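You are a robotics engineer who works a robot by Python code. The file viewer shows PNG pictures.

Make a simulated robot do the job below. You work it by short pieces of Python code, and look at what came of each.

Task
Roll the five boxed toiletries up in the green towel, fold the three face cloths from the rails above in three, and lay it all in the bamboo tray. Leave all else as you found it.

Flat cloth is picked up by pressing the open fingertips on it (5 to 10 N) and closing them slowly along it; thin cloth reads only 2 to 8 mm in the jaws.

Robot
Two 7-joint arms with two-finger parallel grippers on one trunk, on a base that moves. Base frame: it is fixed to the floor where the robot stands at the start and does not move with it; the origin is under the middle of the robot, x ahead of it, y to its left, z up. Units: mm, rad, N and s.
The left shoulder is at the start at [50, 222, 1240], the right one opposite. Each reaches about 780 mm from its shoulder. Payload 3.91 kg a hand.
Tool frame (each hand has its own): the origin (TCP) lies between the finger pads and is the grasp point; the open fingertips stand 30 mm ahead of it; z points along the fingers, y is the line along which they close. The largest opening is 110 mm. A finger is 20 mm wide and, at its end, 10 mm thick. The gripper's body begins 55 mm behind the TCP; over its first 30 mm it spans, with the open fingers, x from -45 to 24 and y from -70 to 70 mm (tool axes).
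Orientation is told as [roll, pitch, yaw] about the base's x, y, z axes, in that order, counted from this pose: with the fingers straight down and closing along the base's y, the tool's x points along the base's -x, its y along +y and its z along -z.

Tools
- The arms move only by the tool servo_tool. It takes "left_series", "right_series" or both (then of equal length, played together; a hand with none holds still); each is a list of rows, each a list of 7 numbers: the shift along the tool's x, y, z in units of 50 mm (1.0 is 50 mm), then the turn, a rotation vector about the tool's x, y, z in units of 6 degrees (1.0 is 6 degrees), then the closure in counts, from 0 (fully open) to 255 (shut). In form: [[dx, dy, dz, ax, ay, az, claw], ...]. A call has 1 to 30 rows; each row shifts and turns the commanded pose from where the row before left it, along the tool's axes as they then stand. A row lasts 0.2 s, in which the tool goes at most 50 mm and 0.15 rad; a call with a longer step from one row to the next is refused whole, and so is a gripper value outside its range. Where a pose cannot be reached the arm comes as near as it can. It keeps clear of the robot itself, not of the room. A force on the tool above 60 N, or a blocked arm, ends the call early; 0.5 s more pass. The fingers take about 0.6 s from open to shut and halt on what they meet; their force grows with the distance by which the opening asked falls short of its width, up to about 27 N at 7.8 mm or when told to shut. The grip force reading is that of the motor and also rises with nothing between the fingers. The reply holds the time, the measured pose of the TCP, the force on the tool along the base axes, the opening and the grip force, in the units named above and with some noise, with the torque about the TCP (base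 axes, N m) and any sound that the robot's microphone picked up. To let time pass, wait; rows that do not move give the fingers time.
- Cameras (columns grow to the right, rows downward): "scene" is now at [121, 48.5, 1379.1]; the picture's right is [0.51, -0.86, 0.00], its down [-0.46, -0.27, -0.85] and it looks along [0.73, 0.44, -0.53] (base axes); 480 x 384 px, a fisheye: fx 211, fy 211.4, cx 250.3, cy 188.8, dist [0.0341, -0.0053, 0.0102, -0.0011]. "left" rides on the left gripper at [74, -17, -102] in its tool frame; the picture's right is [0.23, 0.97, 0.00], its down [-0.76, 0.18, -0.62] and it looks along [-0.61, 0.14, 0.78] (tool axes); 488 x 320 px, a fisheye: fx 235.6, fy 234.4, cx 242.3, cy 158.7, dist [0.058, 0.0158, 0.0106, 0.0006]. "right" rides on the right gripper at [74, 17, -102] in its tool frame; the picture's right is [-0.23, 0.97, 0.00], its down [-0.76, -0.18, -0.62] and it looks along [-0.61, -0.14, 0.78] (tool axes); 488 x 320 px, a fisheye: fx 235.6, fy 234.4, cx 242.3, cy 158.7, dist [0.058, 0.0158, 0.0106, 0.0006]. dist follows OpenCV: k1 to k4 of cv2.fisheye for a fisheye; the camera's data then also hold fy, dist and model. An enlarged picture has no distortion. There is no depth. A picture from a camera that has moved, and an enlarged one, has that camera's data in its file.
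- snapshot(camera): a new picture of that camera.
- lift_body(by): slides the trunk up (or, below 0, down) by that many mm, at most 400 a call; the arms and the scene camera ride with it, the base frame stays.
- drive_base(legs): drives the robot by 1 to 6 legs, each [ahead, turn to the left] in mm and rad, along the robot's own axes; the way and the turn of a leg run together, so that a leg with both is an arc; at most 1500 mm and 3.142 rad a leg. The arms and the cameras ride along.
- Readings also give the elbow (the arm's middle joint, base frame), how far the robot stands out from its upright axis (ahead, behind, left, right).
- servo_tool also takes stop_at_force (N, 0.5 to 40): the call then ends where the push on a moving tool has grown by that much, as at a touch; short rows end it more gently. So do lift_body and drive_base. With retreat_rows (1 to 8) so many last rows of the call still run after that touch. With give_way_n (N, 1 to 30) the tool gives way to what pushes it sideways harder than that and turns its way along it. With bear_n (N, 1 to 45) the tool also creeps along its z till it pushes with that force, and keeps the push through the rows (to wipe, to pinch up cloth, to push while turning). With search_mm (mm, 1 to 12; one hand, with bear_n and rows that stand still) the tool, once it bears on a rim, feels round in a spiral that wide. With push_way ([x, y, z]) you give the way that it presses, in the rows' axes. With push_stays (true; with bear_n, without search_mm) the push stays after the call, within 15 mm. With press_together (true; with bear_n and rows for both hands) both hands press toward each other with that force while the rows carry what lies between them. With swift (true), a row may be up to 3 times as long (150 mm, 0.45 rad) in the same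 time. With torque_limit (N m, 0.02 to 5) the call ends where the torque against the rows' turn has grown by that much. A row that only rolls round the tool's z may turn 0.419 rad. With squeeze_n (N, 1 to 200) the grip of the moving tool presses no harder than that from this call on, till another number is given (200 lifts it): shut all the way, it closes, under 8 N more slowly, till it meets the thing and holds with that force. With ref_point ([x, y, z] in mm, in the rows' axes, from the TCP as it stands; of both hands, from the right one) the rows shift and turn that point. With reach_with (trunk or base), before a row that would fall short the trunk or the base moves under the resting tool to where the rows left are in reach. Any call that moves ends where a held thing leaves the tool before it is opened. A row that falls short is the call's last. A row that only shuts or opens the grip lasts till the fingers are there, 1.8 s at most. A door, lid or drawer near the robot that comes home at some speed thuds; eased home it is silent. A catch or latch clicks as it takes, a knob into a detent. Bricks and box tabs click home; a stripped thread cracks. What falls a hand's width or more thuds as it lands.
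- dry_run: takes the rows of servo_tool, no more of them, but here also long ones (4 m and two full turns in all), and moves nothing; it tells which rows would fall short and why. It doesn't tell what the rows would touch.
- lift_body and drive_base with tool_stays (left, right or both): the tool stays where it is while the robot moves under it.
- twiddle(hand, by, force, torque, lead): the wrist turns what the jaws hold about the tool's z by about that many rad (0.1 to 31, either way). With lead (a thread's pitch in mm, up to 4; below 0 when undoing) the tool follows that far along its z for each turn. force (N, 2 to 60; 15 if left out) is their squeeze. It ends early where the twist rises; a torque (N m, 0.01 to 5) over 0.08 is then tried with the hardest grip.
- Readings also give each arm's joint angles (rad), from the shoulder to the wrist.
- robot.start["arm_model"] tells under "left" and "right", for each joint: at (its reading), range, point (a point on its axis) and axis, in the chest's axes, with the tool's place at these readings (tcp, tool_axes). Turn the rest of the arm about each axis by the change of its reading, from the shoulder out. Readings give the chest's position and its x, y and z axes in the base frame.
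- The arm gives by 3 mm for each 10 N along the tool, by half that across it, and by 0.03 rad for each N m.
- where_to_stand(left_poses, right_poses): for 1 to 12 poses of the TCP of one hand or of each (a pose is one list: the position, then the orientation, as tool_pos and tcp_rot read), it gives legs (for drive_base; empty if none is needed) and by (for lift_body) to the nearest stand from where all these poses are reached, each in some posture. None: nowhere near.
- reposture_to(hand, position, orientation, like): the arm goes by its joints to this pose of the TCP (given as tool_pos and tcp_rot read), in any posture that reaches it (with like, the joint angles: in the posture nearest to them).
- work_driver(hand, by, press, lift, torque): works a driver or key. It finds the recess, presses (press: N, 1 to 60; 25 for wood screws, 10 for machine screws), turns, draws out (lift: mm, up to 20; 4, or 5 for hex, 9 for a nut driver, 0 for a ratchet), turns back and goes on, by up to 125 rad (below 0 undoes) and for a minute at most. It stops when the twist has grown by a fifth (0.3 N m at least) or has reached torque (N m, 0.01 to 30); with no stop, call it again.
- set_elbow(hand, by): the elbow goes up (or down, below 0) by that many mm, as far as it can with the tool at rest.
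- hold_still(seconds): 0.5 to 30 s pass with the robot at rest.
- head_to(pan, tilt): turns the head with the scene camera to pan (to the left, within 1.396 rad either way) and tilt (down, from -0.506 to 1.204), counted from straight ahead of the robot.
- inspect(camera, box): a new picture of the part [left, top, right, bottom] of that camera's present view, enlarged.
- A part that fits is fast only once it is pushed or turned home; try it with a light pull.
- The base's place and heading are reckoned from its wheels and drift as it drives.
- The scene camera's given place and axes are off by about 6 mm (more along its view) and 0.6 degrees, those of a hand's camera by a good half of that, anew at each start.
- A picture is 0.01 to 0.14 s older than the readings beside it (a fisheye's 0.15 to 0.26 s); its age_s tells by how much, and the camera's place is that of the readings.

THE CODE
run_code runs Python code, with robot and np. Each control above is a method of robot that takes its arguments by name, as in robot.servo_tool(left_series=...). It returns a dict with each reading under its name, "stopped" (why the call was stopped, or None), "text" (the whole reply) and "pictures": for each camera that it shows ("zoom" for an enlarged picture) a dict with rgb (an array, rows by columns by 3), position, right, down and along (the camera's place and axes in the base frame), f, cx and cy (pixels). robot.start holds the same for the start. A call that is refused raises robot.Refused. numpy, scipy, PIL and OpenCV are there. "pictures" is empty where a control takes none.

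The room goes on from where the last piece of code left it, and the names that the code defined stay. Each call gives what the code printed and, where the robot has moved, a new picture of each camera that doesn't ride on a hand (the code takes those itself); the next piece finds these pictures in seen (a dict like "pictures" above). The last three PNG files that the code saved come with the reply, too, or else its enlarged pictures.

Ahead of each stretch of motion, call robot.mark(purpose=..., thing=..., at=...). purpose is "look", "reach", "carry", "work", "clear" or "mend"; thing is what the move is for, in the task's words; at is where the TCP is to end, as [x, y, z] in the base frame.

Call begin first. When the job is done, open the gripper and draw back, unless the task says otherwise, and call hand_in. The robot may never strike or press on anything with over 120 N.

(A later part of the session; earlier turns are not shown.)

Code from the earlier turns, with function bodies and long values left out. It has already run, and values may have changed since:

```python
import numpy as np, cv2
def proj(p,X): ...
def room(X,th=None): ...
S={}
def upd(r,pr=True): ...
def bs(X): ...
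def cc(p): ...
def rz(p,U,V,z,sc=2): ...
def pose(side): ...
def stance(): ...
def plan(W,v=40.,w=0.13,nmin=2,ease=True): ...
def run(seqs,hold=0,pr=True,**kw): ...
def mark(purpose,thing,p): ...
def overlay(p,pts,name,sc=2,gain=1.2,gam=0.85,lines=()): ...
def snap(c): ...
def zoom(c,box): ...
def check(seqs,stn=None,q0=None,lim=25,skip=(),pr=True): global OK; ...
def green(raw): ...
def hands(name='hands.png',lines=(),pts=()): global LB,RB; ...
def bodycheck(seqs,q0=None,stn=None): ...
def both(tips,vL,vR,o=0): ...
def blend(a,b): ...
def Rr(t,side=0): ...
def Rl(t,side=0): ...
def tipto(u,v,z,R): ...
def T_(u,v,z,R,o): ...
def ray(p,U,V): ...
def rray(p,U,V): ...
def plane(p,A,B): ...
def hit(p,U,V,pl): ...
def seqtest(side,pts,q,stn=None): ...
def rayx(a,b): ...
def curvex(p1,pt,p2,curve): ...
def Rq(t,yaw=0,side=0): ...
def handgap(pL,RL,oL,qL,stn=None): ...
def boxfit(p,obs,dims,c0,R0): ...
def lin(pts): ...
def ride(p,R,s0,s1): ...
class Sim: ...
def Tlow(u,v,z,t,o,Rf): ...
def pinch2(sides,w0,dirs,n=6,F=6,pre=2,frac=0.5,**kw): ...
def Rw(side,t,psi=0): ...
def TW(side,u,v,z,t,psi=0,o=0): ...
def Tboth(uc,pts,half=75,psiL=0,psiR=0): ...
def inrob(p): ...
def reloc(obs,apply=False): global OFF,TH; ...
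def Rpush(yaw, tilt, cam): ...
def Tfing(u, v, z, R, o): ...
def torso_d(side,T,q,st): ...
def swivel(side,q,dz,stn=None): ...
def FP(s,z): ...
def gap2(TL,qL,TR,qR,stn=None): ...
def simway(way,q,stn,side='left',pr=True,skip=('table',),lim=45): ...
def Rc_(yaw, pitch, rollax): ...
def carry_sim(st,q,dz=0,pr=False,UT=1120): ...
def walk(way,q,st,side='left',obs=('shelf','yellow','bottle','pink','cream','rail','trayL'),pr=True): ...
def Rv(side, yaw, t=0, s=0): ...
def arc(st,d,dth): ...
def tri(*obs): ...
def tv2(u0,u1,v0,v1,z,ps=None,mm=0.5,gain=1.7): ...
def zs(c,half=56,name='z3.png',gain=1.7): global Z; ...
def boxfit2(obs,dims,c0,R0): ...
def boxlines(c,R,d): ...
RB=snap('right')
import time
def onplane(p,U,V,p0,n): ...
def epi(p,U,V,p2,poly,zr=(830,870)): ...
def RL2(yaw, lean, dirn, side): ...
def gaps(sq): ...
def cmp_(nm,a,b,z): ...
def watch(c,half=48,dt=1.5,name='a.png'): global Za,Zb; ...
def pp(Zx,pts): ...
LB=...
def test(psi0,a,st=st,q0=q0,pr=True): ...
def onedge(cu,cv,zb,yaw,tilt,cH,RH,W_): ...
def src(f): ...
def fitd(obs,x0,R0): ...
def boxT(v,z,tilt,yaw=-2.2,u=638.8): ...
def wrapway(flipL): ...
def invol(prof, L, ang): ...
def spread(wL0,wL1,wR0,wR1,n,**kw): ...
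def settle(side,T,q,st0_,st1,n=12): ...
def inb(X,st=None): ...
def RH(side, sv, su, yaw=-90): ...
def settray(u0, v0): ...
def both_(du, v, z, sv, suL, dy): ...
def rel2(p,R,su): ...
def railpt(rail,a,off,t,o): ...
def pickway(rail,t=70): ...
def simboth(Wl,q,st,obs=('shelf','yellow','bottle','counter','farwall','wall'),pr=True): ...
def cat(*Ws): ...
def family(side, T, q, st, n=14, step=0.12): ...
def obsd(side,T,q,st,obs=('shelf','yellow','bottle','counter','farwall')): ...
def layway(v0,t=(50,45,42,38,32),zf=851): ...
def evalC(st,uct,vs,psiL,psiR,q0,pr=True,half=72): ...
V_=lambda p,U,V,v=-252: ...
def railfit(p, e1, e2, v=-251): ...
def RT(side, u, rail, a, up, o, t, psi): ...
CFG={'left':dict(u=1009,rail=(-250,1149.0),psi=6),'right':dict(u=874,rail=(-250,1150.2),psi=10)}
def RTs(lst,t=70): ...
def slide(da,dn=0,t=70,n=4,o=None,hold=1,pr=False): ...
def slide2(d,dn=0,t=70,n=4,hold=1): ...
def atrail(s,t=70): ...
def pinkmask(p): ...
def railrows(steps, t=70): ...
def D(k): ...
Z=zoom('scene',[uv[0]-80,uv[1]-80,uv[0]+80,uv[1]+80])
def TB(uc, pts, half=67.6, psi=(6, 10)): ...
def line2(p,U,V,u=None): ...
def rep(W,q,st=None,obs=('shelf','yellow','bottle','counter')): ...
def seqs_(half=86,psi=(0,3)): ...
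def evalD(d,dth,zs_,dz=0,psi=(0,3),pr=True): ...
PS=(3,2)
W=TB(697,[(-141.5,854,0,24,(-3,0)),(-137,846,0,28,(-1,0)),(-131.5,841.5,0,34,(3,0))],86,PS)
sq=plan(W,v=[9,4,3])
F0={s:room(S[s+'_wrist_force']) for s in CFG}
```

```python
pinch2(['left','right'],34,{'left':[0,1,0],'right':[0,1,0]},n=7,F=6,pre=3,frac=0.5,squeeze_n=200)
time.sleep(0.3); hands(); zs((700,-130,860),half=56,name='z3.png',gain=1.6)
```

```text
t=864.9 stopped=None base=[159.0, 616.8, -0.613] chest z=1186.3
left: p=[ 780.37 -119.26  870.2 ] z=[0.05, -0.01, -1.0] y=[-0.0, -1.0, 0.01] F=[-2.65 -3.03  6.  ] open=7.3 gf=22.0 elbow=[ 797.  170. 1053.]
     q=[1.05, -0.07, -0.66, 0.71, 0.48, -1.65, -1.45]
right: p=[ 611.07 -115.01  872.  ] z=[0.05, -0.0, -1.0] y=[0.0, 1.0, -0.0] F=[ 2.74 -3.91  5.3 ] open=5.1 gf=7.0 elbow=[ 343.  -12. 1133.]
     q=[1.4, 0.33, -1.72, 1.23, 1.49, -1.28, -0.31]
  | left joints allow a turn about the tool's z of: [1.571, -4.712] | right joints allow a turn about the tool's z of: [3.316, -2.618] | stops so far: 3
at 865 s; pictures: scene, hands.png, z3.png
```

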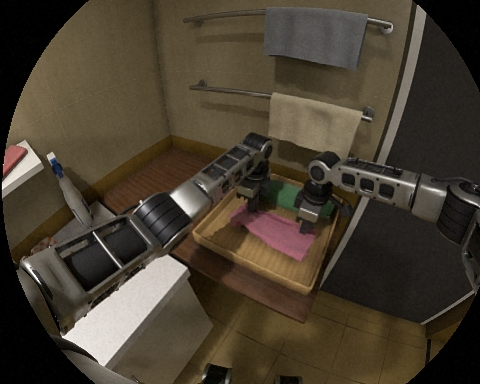

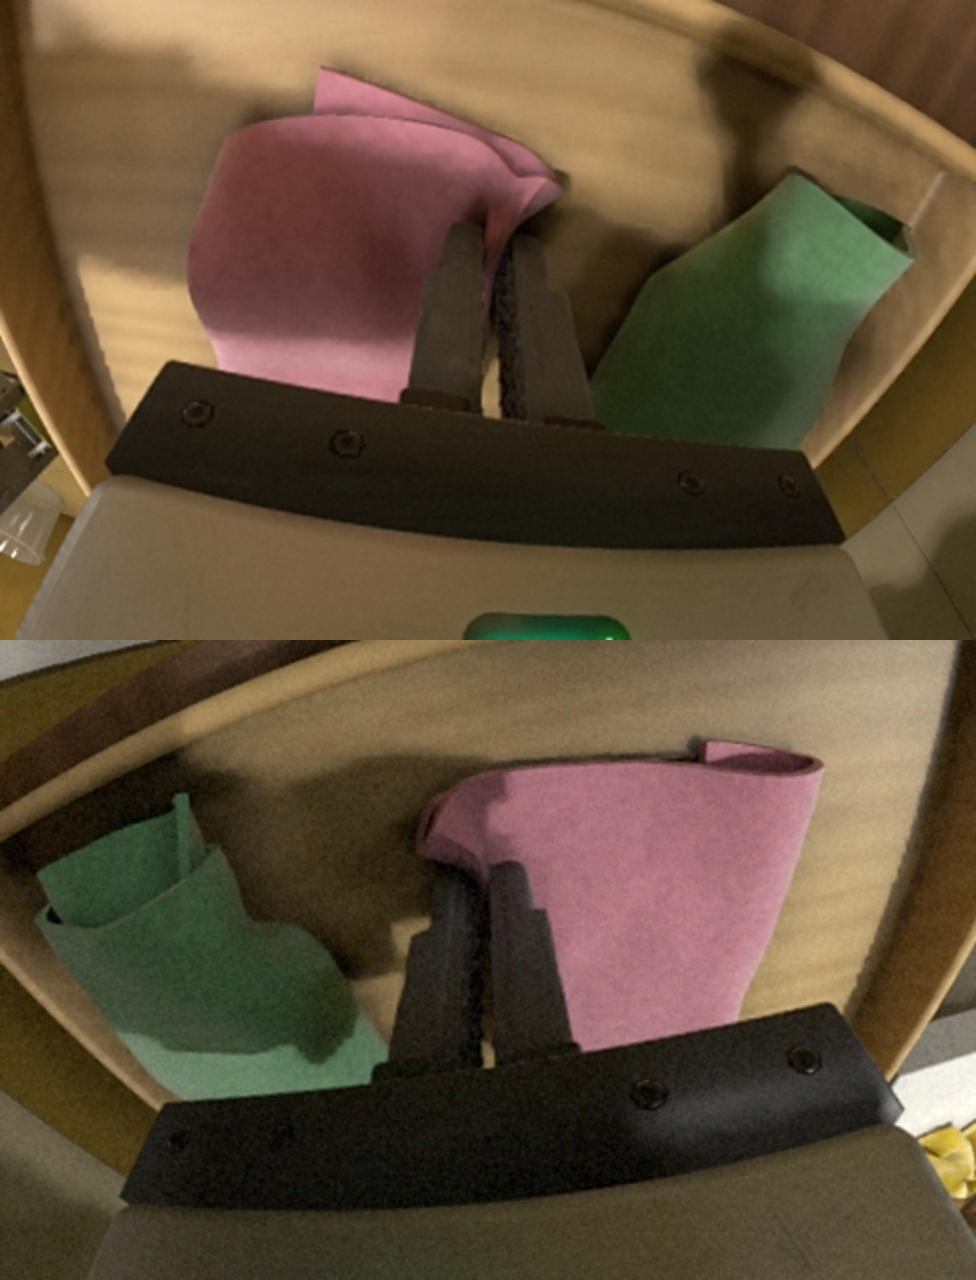

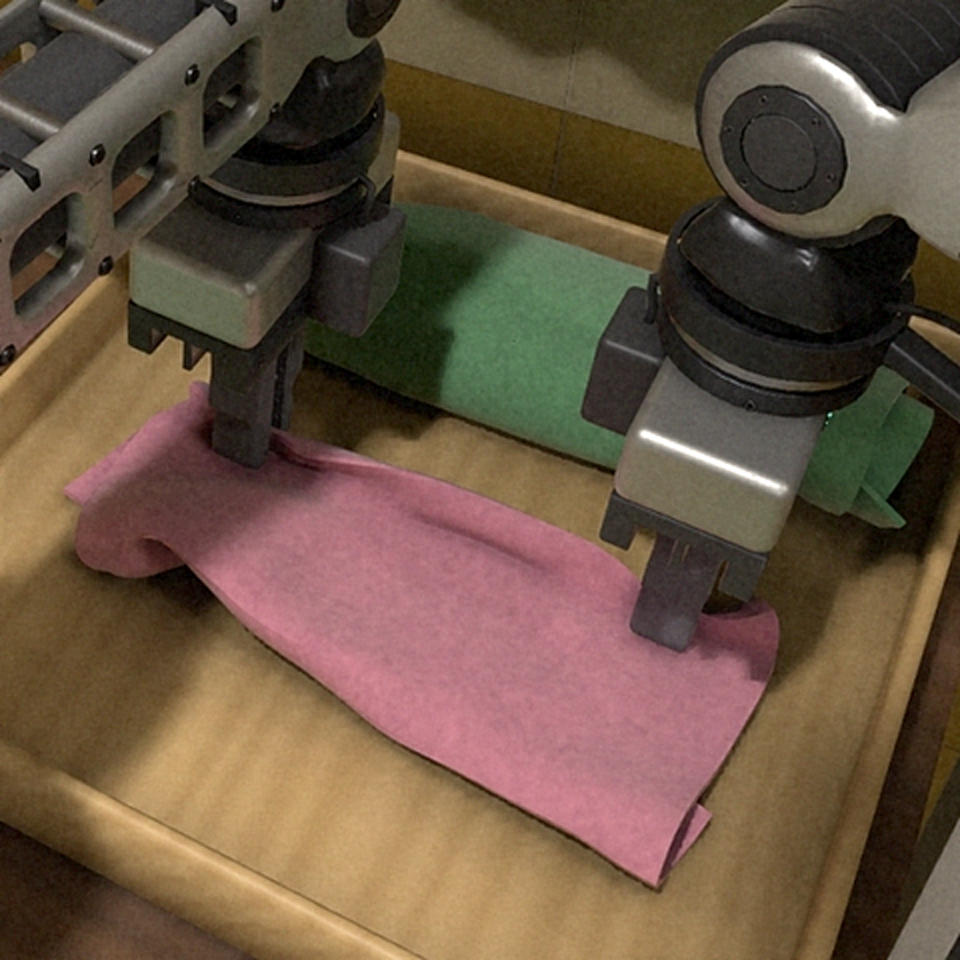

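```python
Zr2=zoom('right',[195,60,285,160]); overlay(Zr2,[],'b.png',gain=2.4); Zl2=zoom('left',[205,65,295,165]); overlay(Zl2,[],'a.png',gain=2.4);
r=robot.snapshot(camera='right'); print({k:v for k,v in r.items() if 'opening' in k or 'gripper' in k or k=='time'})
```

```text
{}
at 865 s; pictures: b.png, a.png
```

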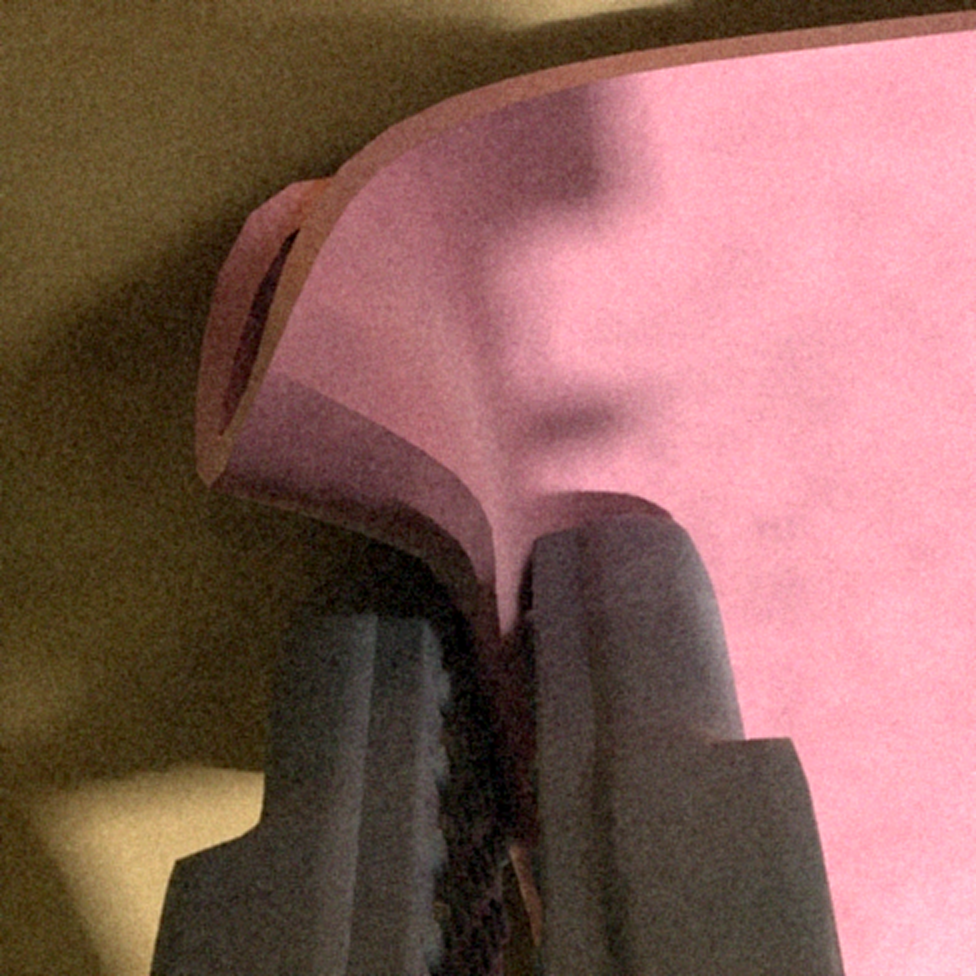

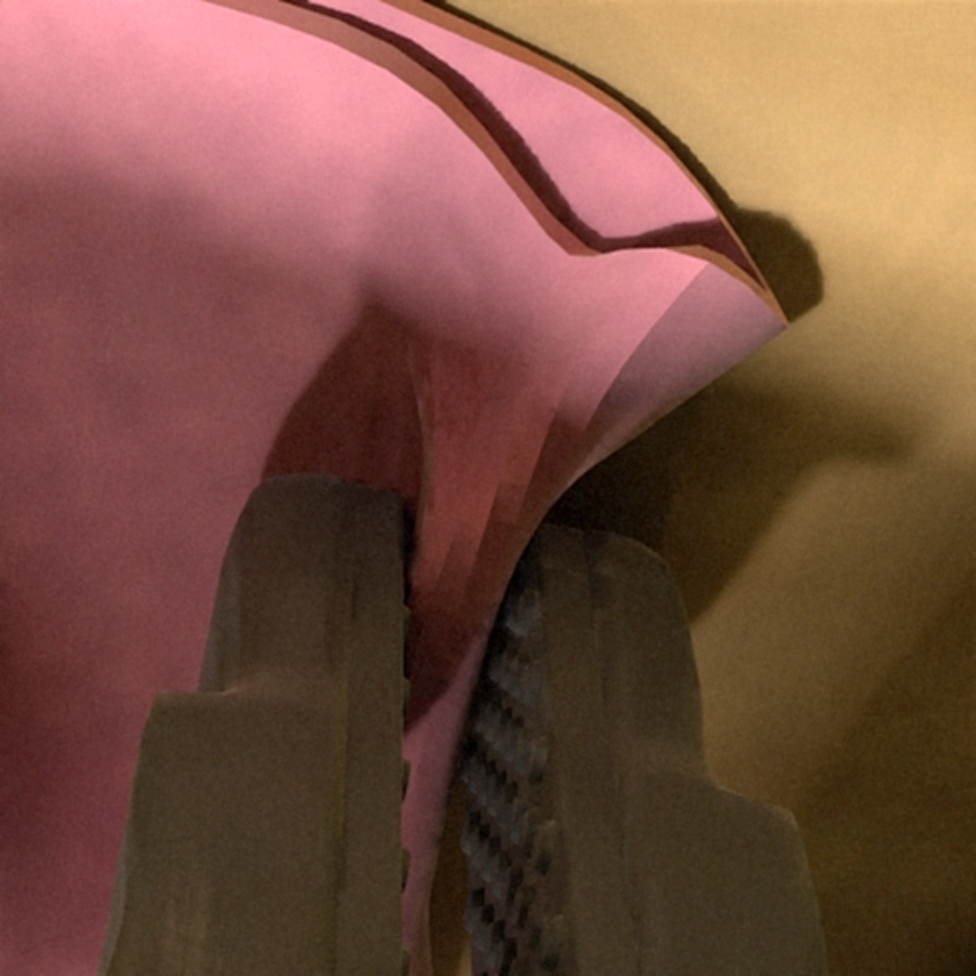

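```python
HF=84.8
W=TB(696.5,[(-117,856,1,0,(3,0)),(-110,895,6,0,(1,0))],HF,PS)
sq=plan(W,v=[6,12]); check(sq,lim=20,skip=('pink','table'),pr=False)
if OK:
    mark('work','pink face cloth',TB(696.5,[(-85,1020,20,0)],HF,PS)['left'][0][0])
    run(sq,pr=False); print({s:(S[s+'_opening'],S[s+'_gripper_force']) for s in CFG}); time.sleep(0.3); hands(); zs((700,-110,870),half=56,name='z3.png',gain=1.6)
```

```text
{'left': (7.6, 23.1), 'right': (5.1, 6.5)}
at 867 s; pictures: scene, hands.png, z3.png
```

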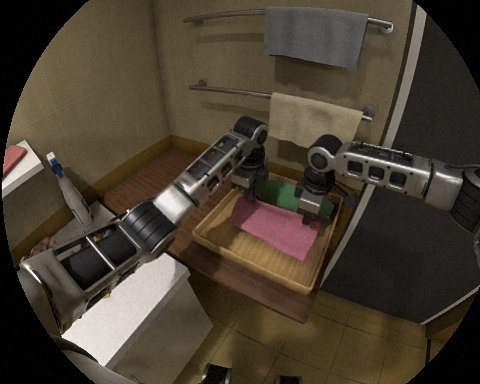

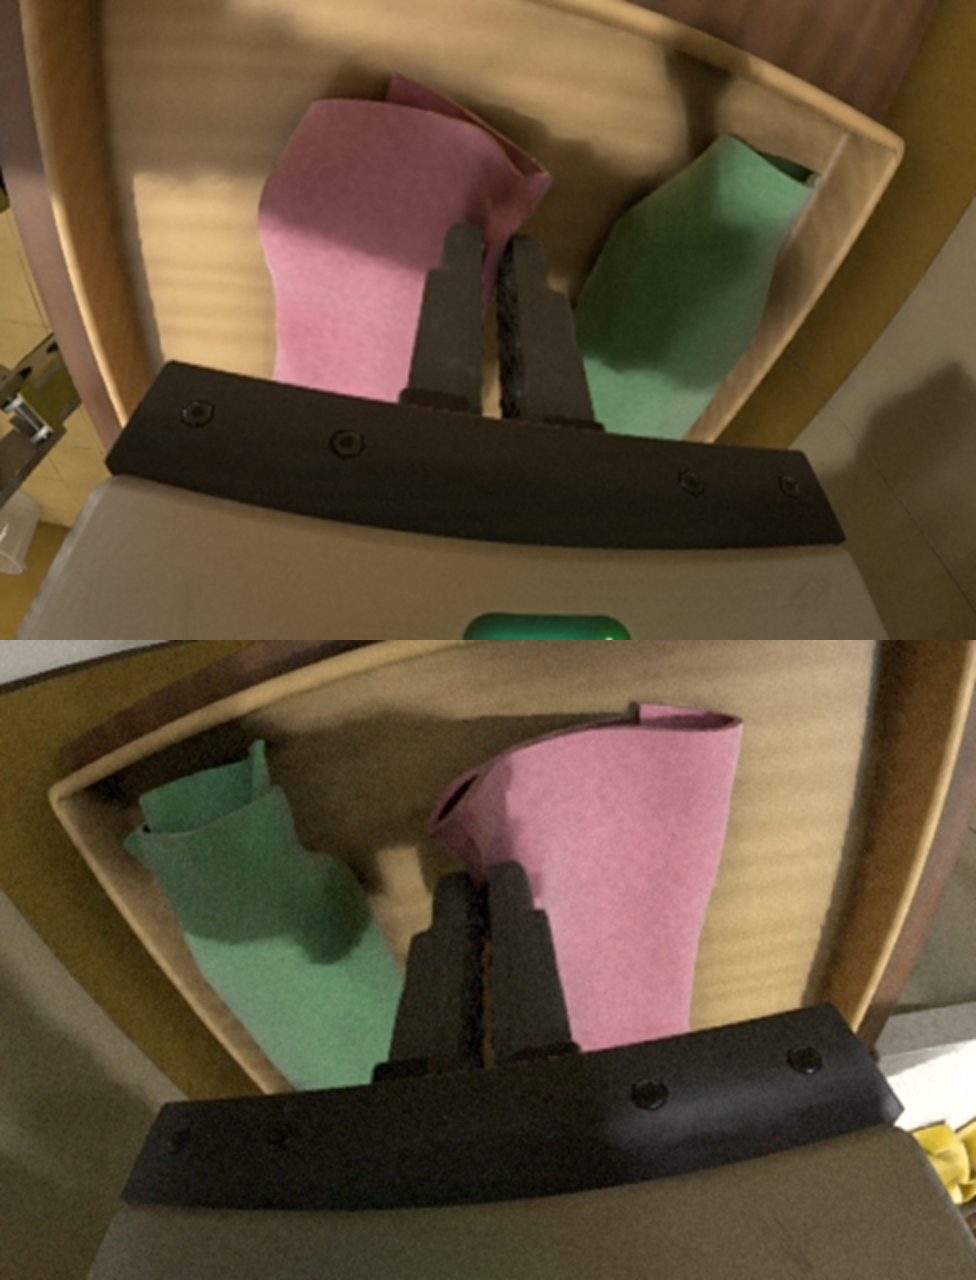

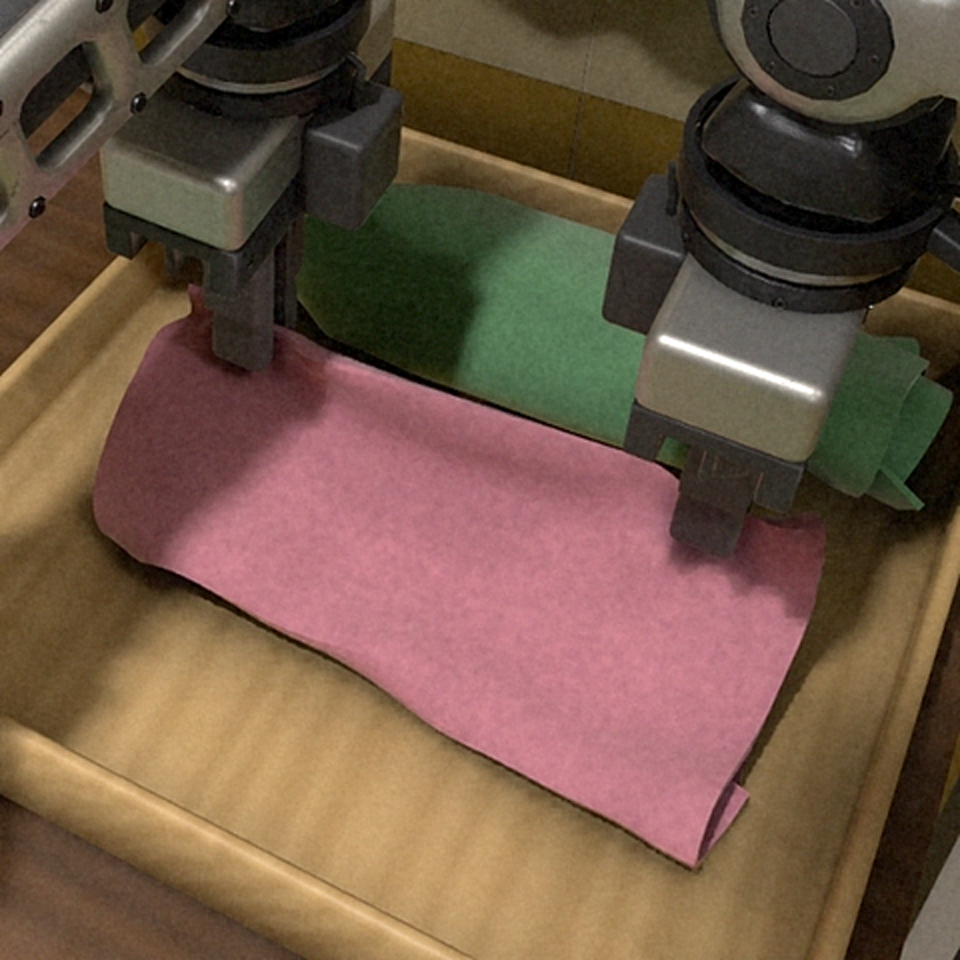

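```python
W=TB(699,[(-85,960,15,0),(-66,1022,25,0)],HF,PS)
sq=plan(W,v=[14,14]); check(sq,lim=30,skip=('pink','table'))
if OK:
    run(sq,hold=1,pr=False); print({s:(S[s+'_opening'],S[s+'_gripper_force']) for s in CFG}); time.sleep(0.8); hands(); zs((700,-70,930),half=70,name='z3.png',gain=1.6)
```

```text
left rows 12 ikerr 0.0 margin 0.1 J 6 q [1.02, 0.33, -0.7, 1.76, 0.73, -1.91, -1.05] elbow [ 902.  219. 1049.]
     {}
right rows 12 ikerr 0.0 margin 0.45 J 6 q [1.77, 0.4, -1.67, 1.85, 1.3, -1.56, 0.22] elbow [ 321.  -13. 1239.]
     {}
at 867 s; pictures: none, as the robot has not moved
```

```python
W=TB(699,[(-85,960,20,0),(-64,1022,35,0)],HF,PS)
sq=plan(W,v=[14,14]); check(sq,lim=30,skip=('pink','table'))
if OK:
    run(sq,hold=1,pr=False); print({s:(S[s+'_opening'],S[s+'_gripper_force']) for s in CFG}); time.sleep(0.8); hands(); zs((700,-70,930),half=70,name='z3.png',gain=1.6)
```

```text
left rows 12 ikerr 0.0 margin 0.11 J 6 q [0.8, 0.23, -0.51, 1.92, 0.45, -1.88, -1.2] elbow [870. 239. 996.]
     {}
right rows 12 ikerr 0.0 margin 0.41 J 6 q [1.78, 0.37, -1.73, 1.96, 1.14, -1.6, 0.36] elbow [ 330.  -12. 1243.]
     {}
{'left': (7.8, 23.4), 'right': (4.6, 6.0)}
at 872 s; pictures: scene, hands.png, z3.png
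```

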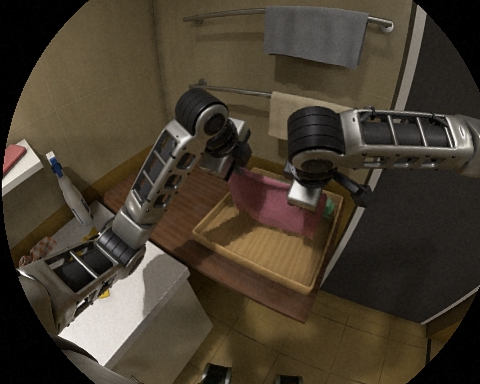

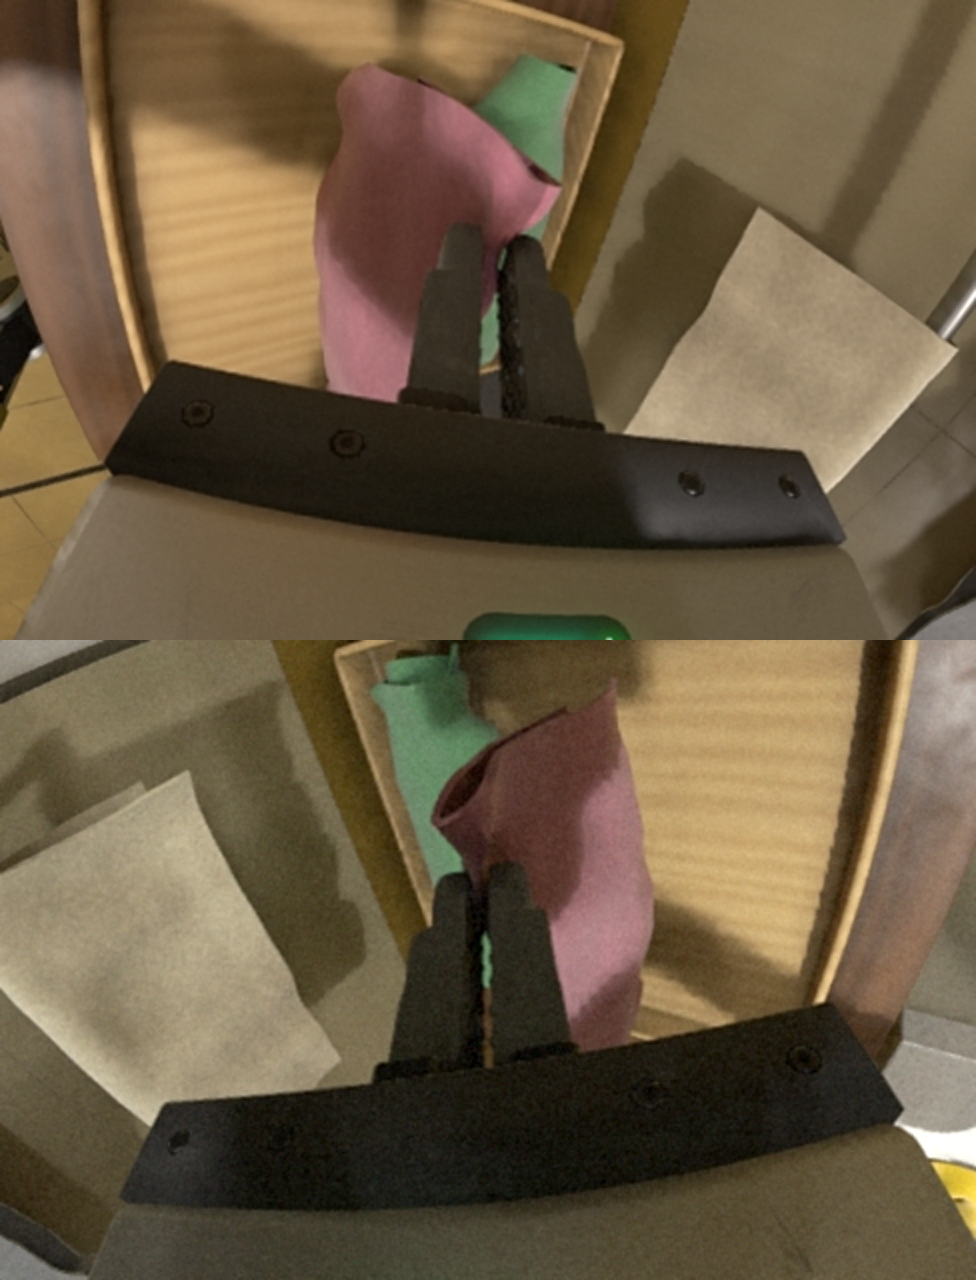

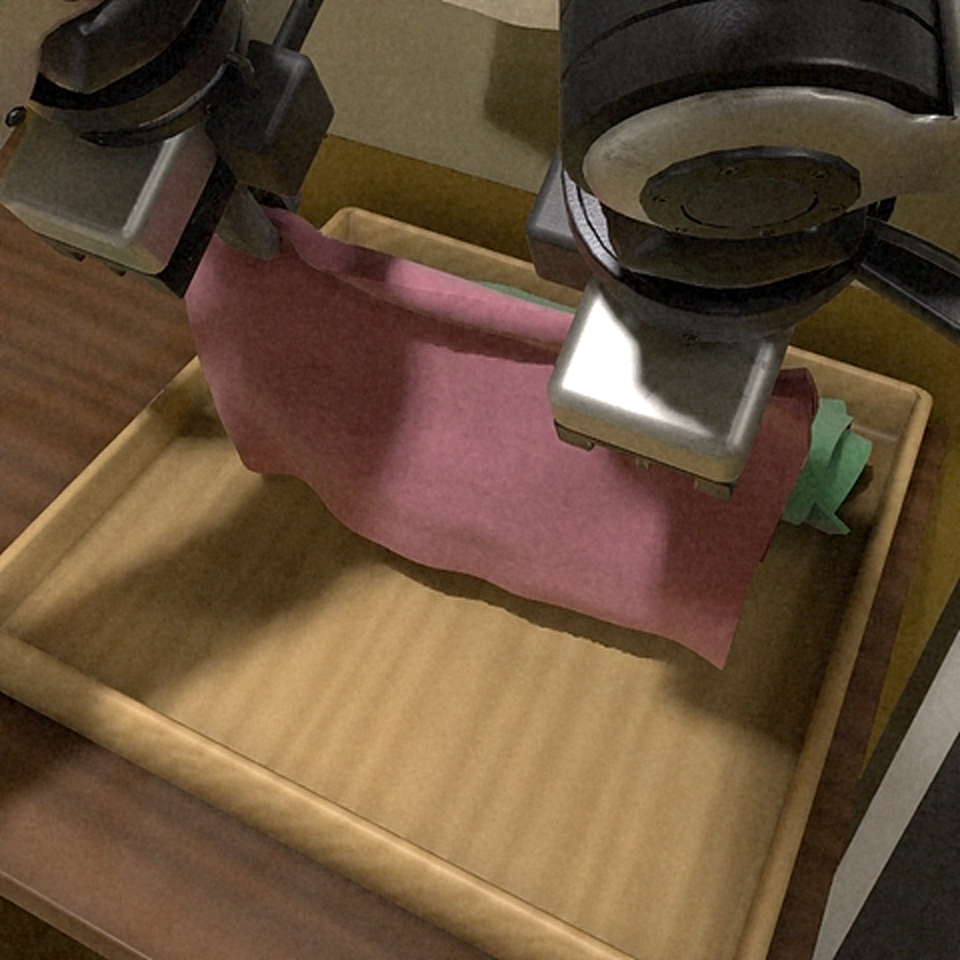

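```python
print('long R',tri((RB,614,37),(Z,724,668)),'short R',tri((RB,566,67),(Z,765,560)),'apex R',tri((RB,434,183),(Z,806,370)))
print('long L',tri((LB,368,65),(Z,250,468)))
for s in CFG:
    p,R=pose(s); print(s,(p+30*R[:,2]).round(1))
Zl2=zoom('left',[150,15,290,135]); overlay(Zl2,[],'a.png',gain=2.0); Zr2=zoom('right',[205,5,335,135]); overlay(Zr2,[],'b.png',gain=2.4)
uv=proj(cc(snap('scene')),bs(np.array([790,-70,900.])))[0]; Z3=zoom('scene',[uv[0]-26,uv[1]-26,uv[0]+26,uv[1]+26]); overlay(Z3,[],'c.png',gain=2.2);
```

```text
long R (array([579.4, -77.6, 862.5]), np.float64(0.2)) short R (array([577.5, -68.9, 938.7]), np.float64(0.6)) apex R (array([ 584.7,  -65.7, 1030.3]), np.float64(0.5))
long L (array([813.2, -90.6, 850.1]), np.float64(0.4))
left [ 782.7  -62.4 1021.9]
right [ 614.   -62.7 1022.2]
at 872 s; pictures: a.png, b.png, c.png
```

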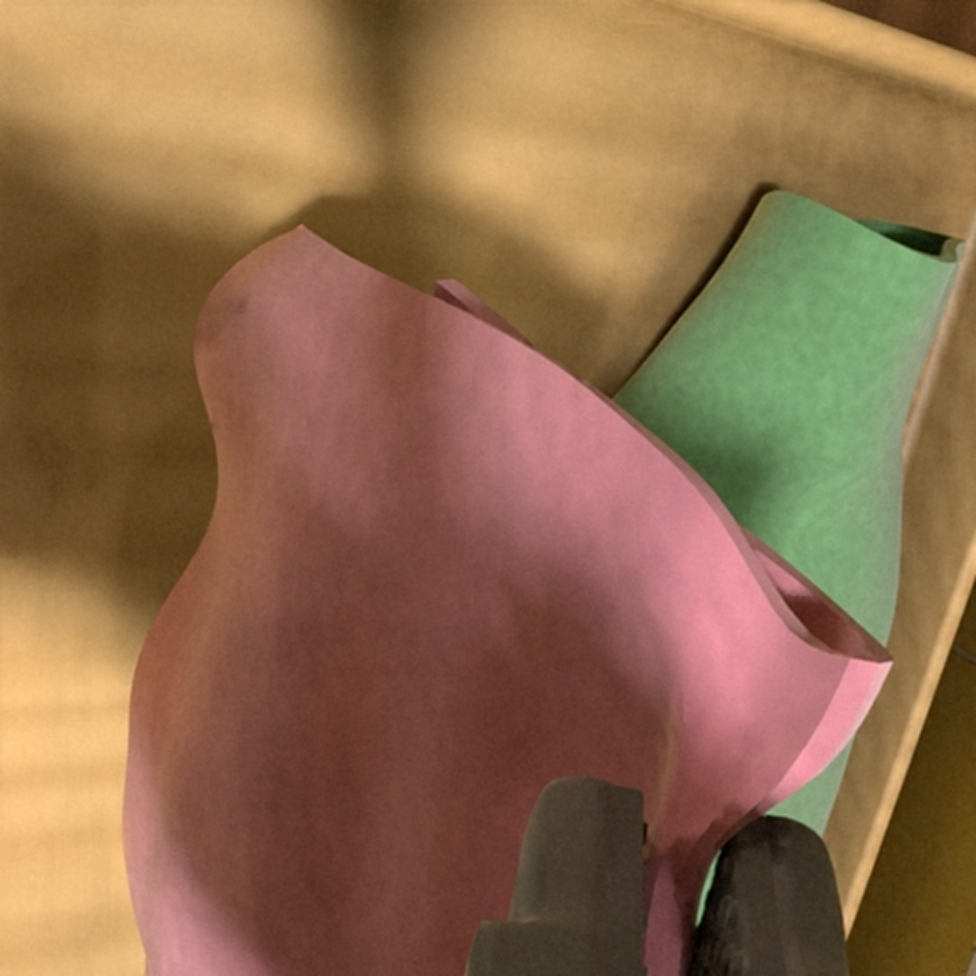

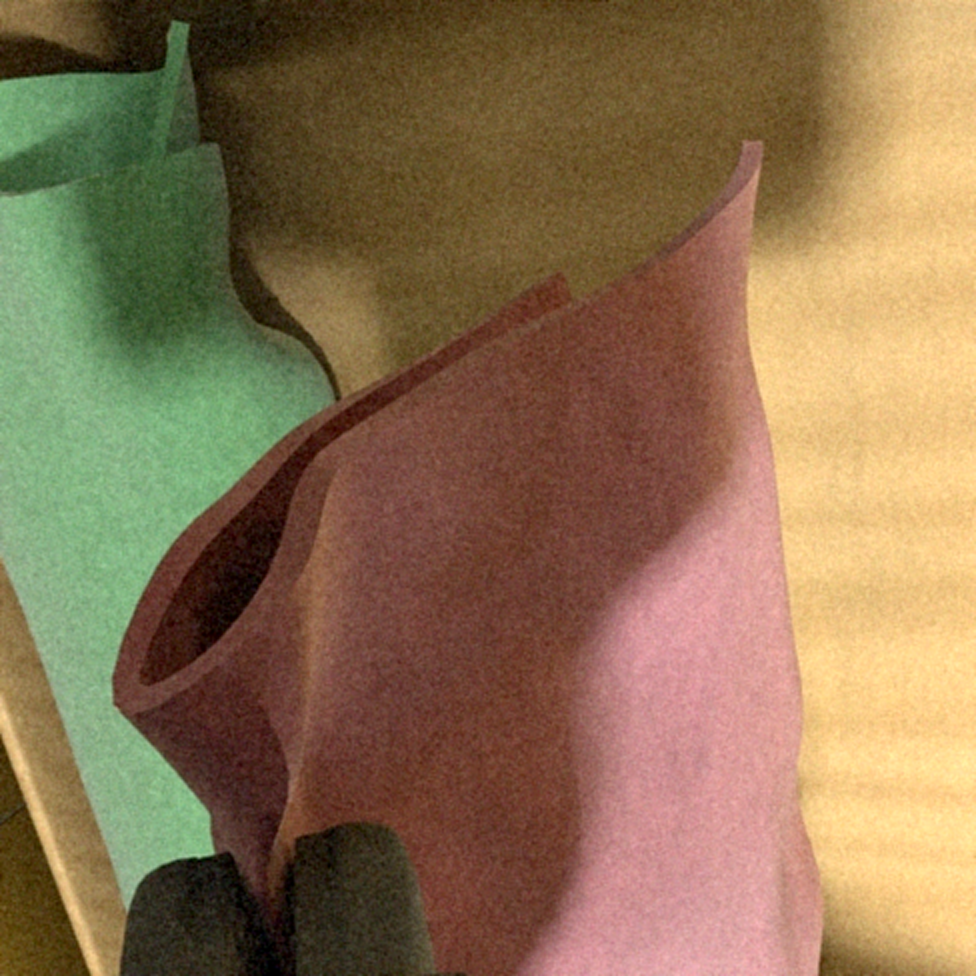

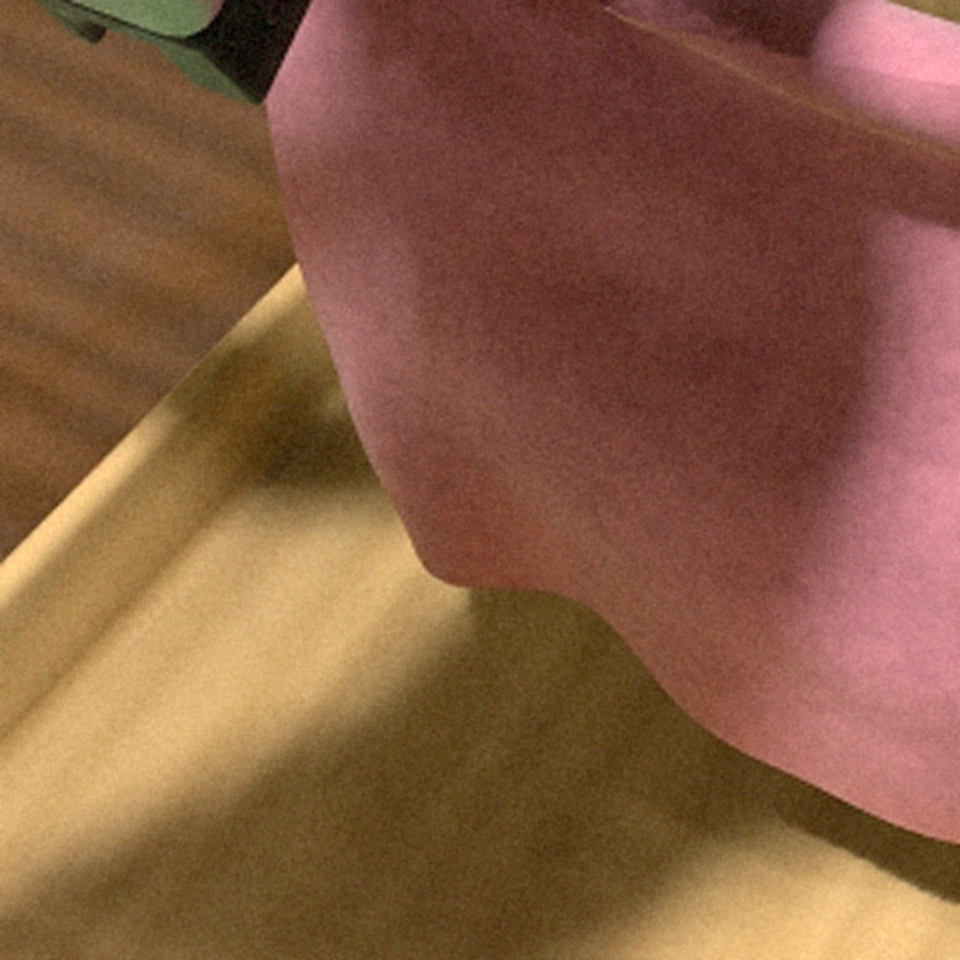

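```python
lay=[(-60,1000,35,0,(0,-8)),(-85,992,35,0,(0,-8)),(-115,986,34,0,(0,-8)),(-152,944,32,0,(4,-4))]
sq=plan(TB(700,lay,HF,PS),v=11); check(sq,lim=30,skip=('pink',))
if OK:
    mark('work','pink face cloth',TB(700,[(-95,853,30,0)],HF,PS)['left'][0][0]); run(sq,pr=False); print({s:(S[s+'_opening'],S[s+'_gripper_force']) for s in CFG})
    time.sleep(0.3); hands(); zs((700,-110,880),half=62,name='z3.png',gain=1.6)
```

```text
left rows 15 ikerr 0.0 margin 0.13 J 6 q [0.88, 0.13, -0.6, 1.42, 0.39, -1.56, -1.29] elbow [ 844.  213. 1007.]
     {}
right rows 15 ikerr 0.0001 margin 0.41 J 6 q [1.63, 0.38, -1.83, 1.64, 1.04, -1.34, 0.14] elbow [ 327.  -17. 1196.]
     {}
{'left': (7.8, 24.0), 'right': (4.6, 6.7)}
at 876 s; pictures: scene, hands.png, z3.png
```

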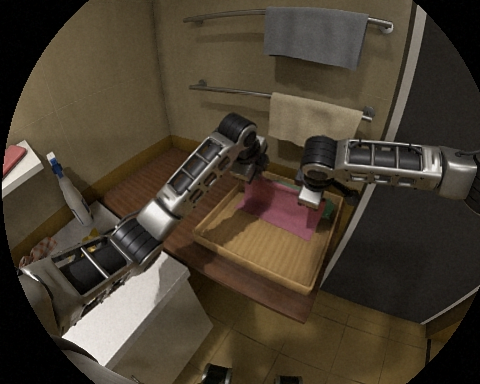

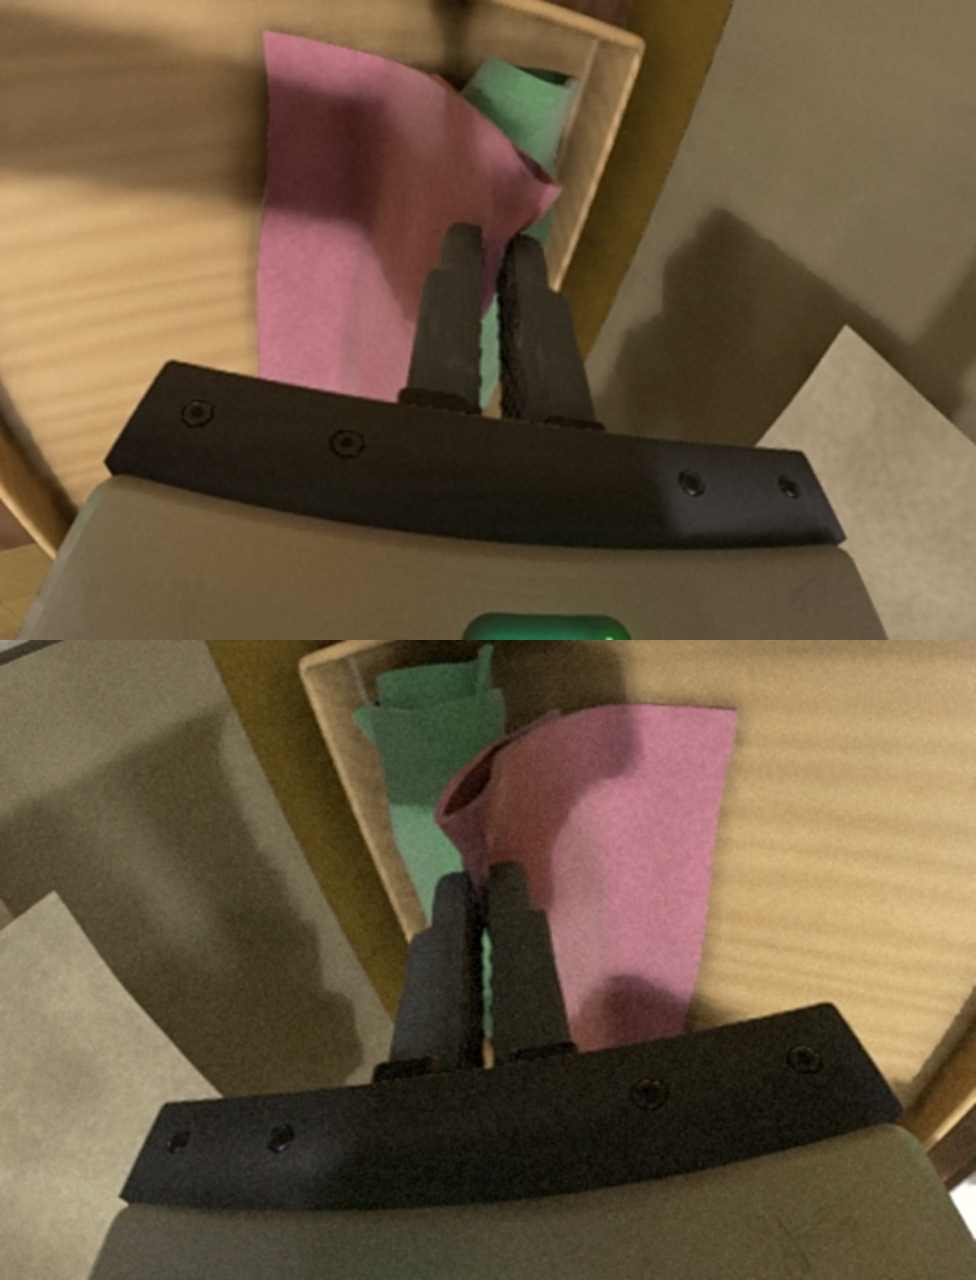

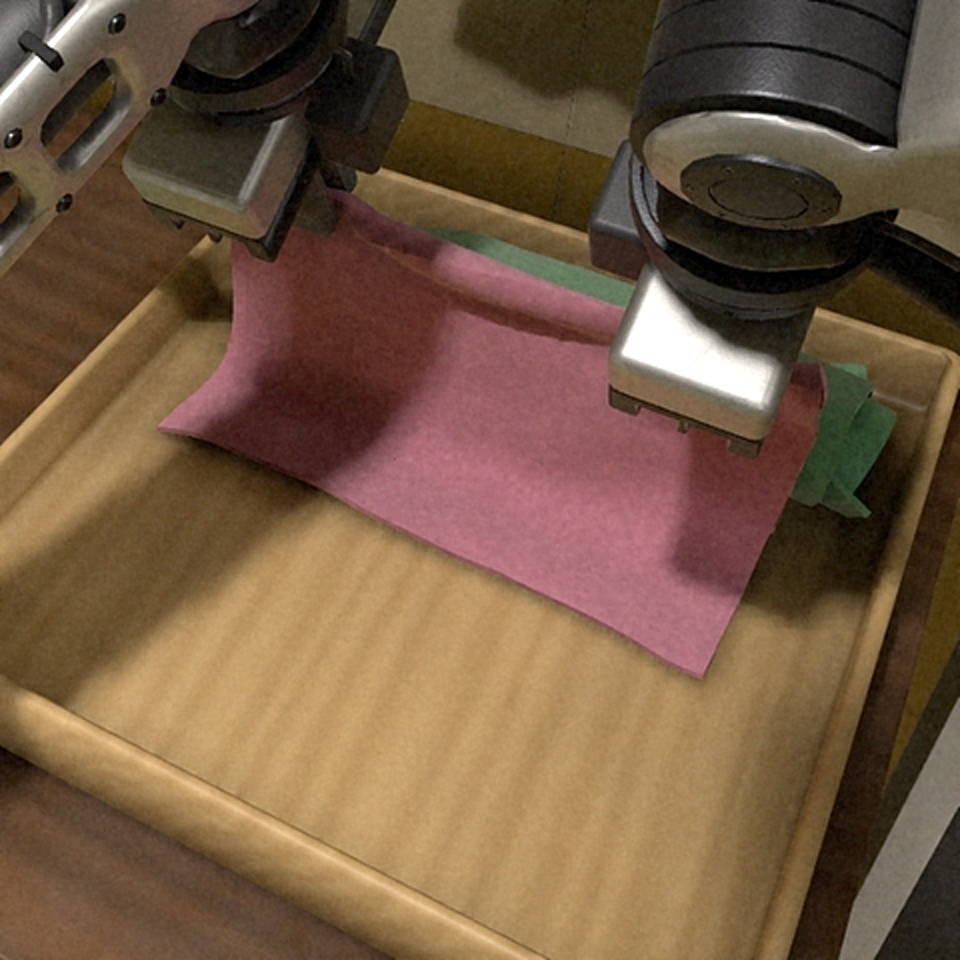

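```python
print('hem L',tri((LB,264,31),(Z,158,429)),'hem R',tri((RB,737,71),(Z,704,676)),[rz(Z,U,V,838).round(1).tolist() for U,V in[(250,460),(420,537),(600,622)]])
print([rz(LB,U,V,838).round(1).tolist() for U,V in[(268,130),(258,280),(259,360)]],[rz(RB,U,V,838).round(1).tolist() for U,V in[(718,180),(690,380)]])
print('short R',tri((RB,556,71),(Z,775,530)))
```

```text
hem L (array([ 834.6, -100. ,  839.9]), np.float64(0.8)) hem R (array([586.1, -85.5, 843.6]), np.float64(1.2)) [[791.4, -104.3, 838.0], [709.1, -100.6, 838.0], [630.0, -95.4, 838.0]]
[[791.2, -104.8, 838.0], [712.9, -99.4, 838.0], [657.9, -96.4, 838.0]] [[635.5, -93.0, 838.0], [774.2, -100.6, 838.0]]
short R (array([ 580.8, -155.4,  857.9]), np.float64(1.0))
at 876 s; pictures: none, as the robot has not moved
```

```python
lay2=[(-145,912,32,0,(7,-2)),(-122,880,32,0,(8,0)),(-100,861,32,0,(9,0)),(-92,854,32,0,(9,0))]
sq=plan(TB(700,lay2,HF,PS),v=9); check(sq,lim=20,skip=('pink',))
if OK:
    run(sq,pr=False); print({s:(S[s+'_opening'],S[s+'_gripper_force']) for s in CFG})
    time.sleep(0.3); hands(); zs((700,-120,860),half=56,name='z3.png',gain=1.6)
```

```text
left rows 15 ikerr 0.0001 margin 0.46 J 6 q [0.59, 0.24, -0.63, 1.61, 0.32, -1.42, -1.25] elbow [854. 283. 953.]
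     {('tip', 'table'): (18.3, 14)}
right rows 15 ikerr 0.0001 margin 0.63 J 3 q [1.46, 0.32, -1.93, 1.74, 0.83, -1.35, 0.39] elbow [ 343.  -14. 1148.]
     {('tip', 'table'): (18.4, 14)}
{'left': (7.8, 23.5), 'right': (4.6, 6.0)}
at 880 s; pictures: scene, hands.png, z3.png
```

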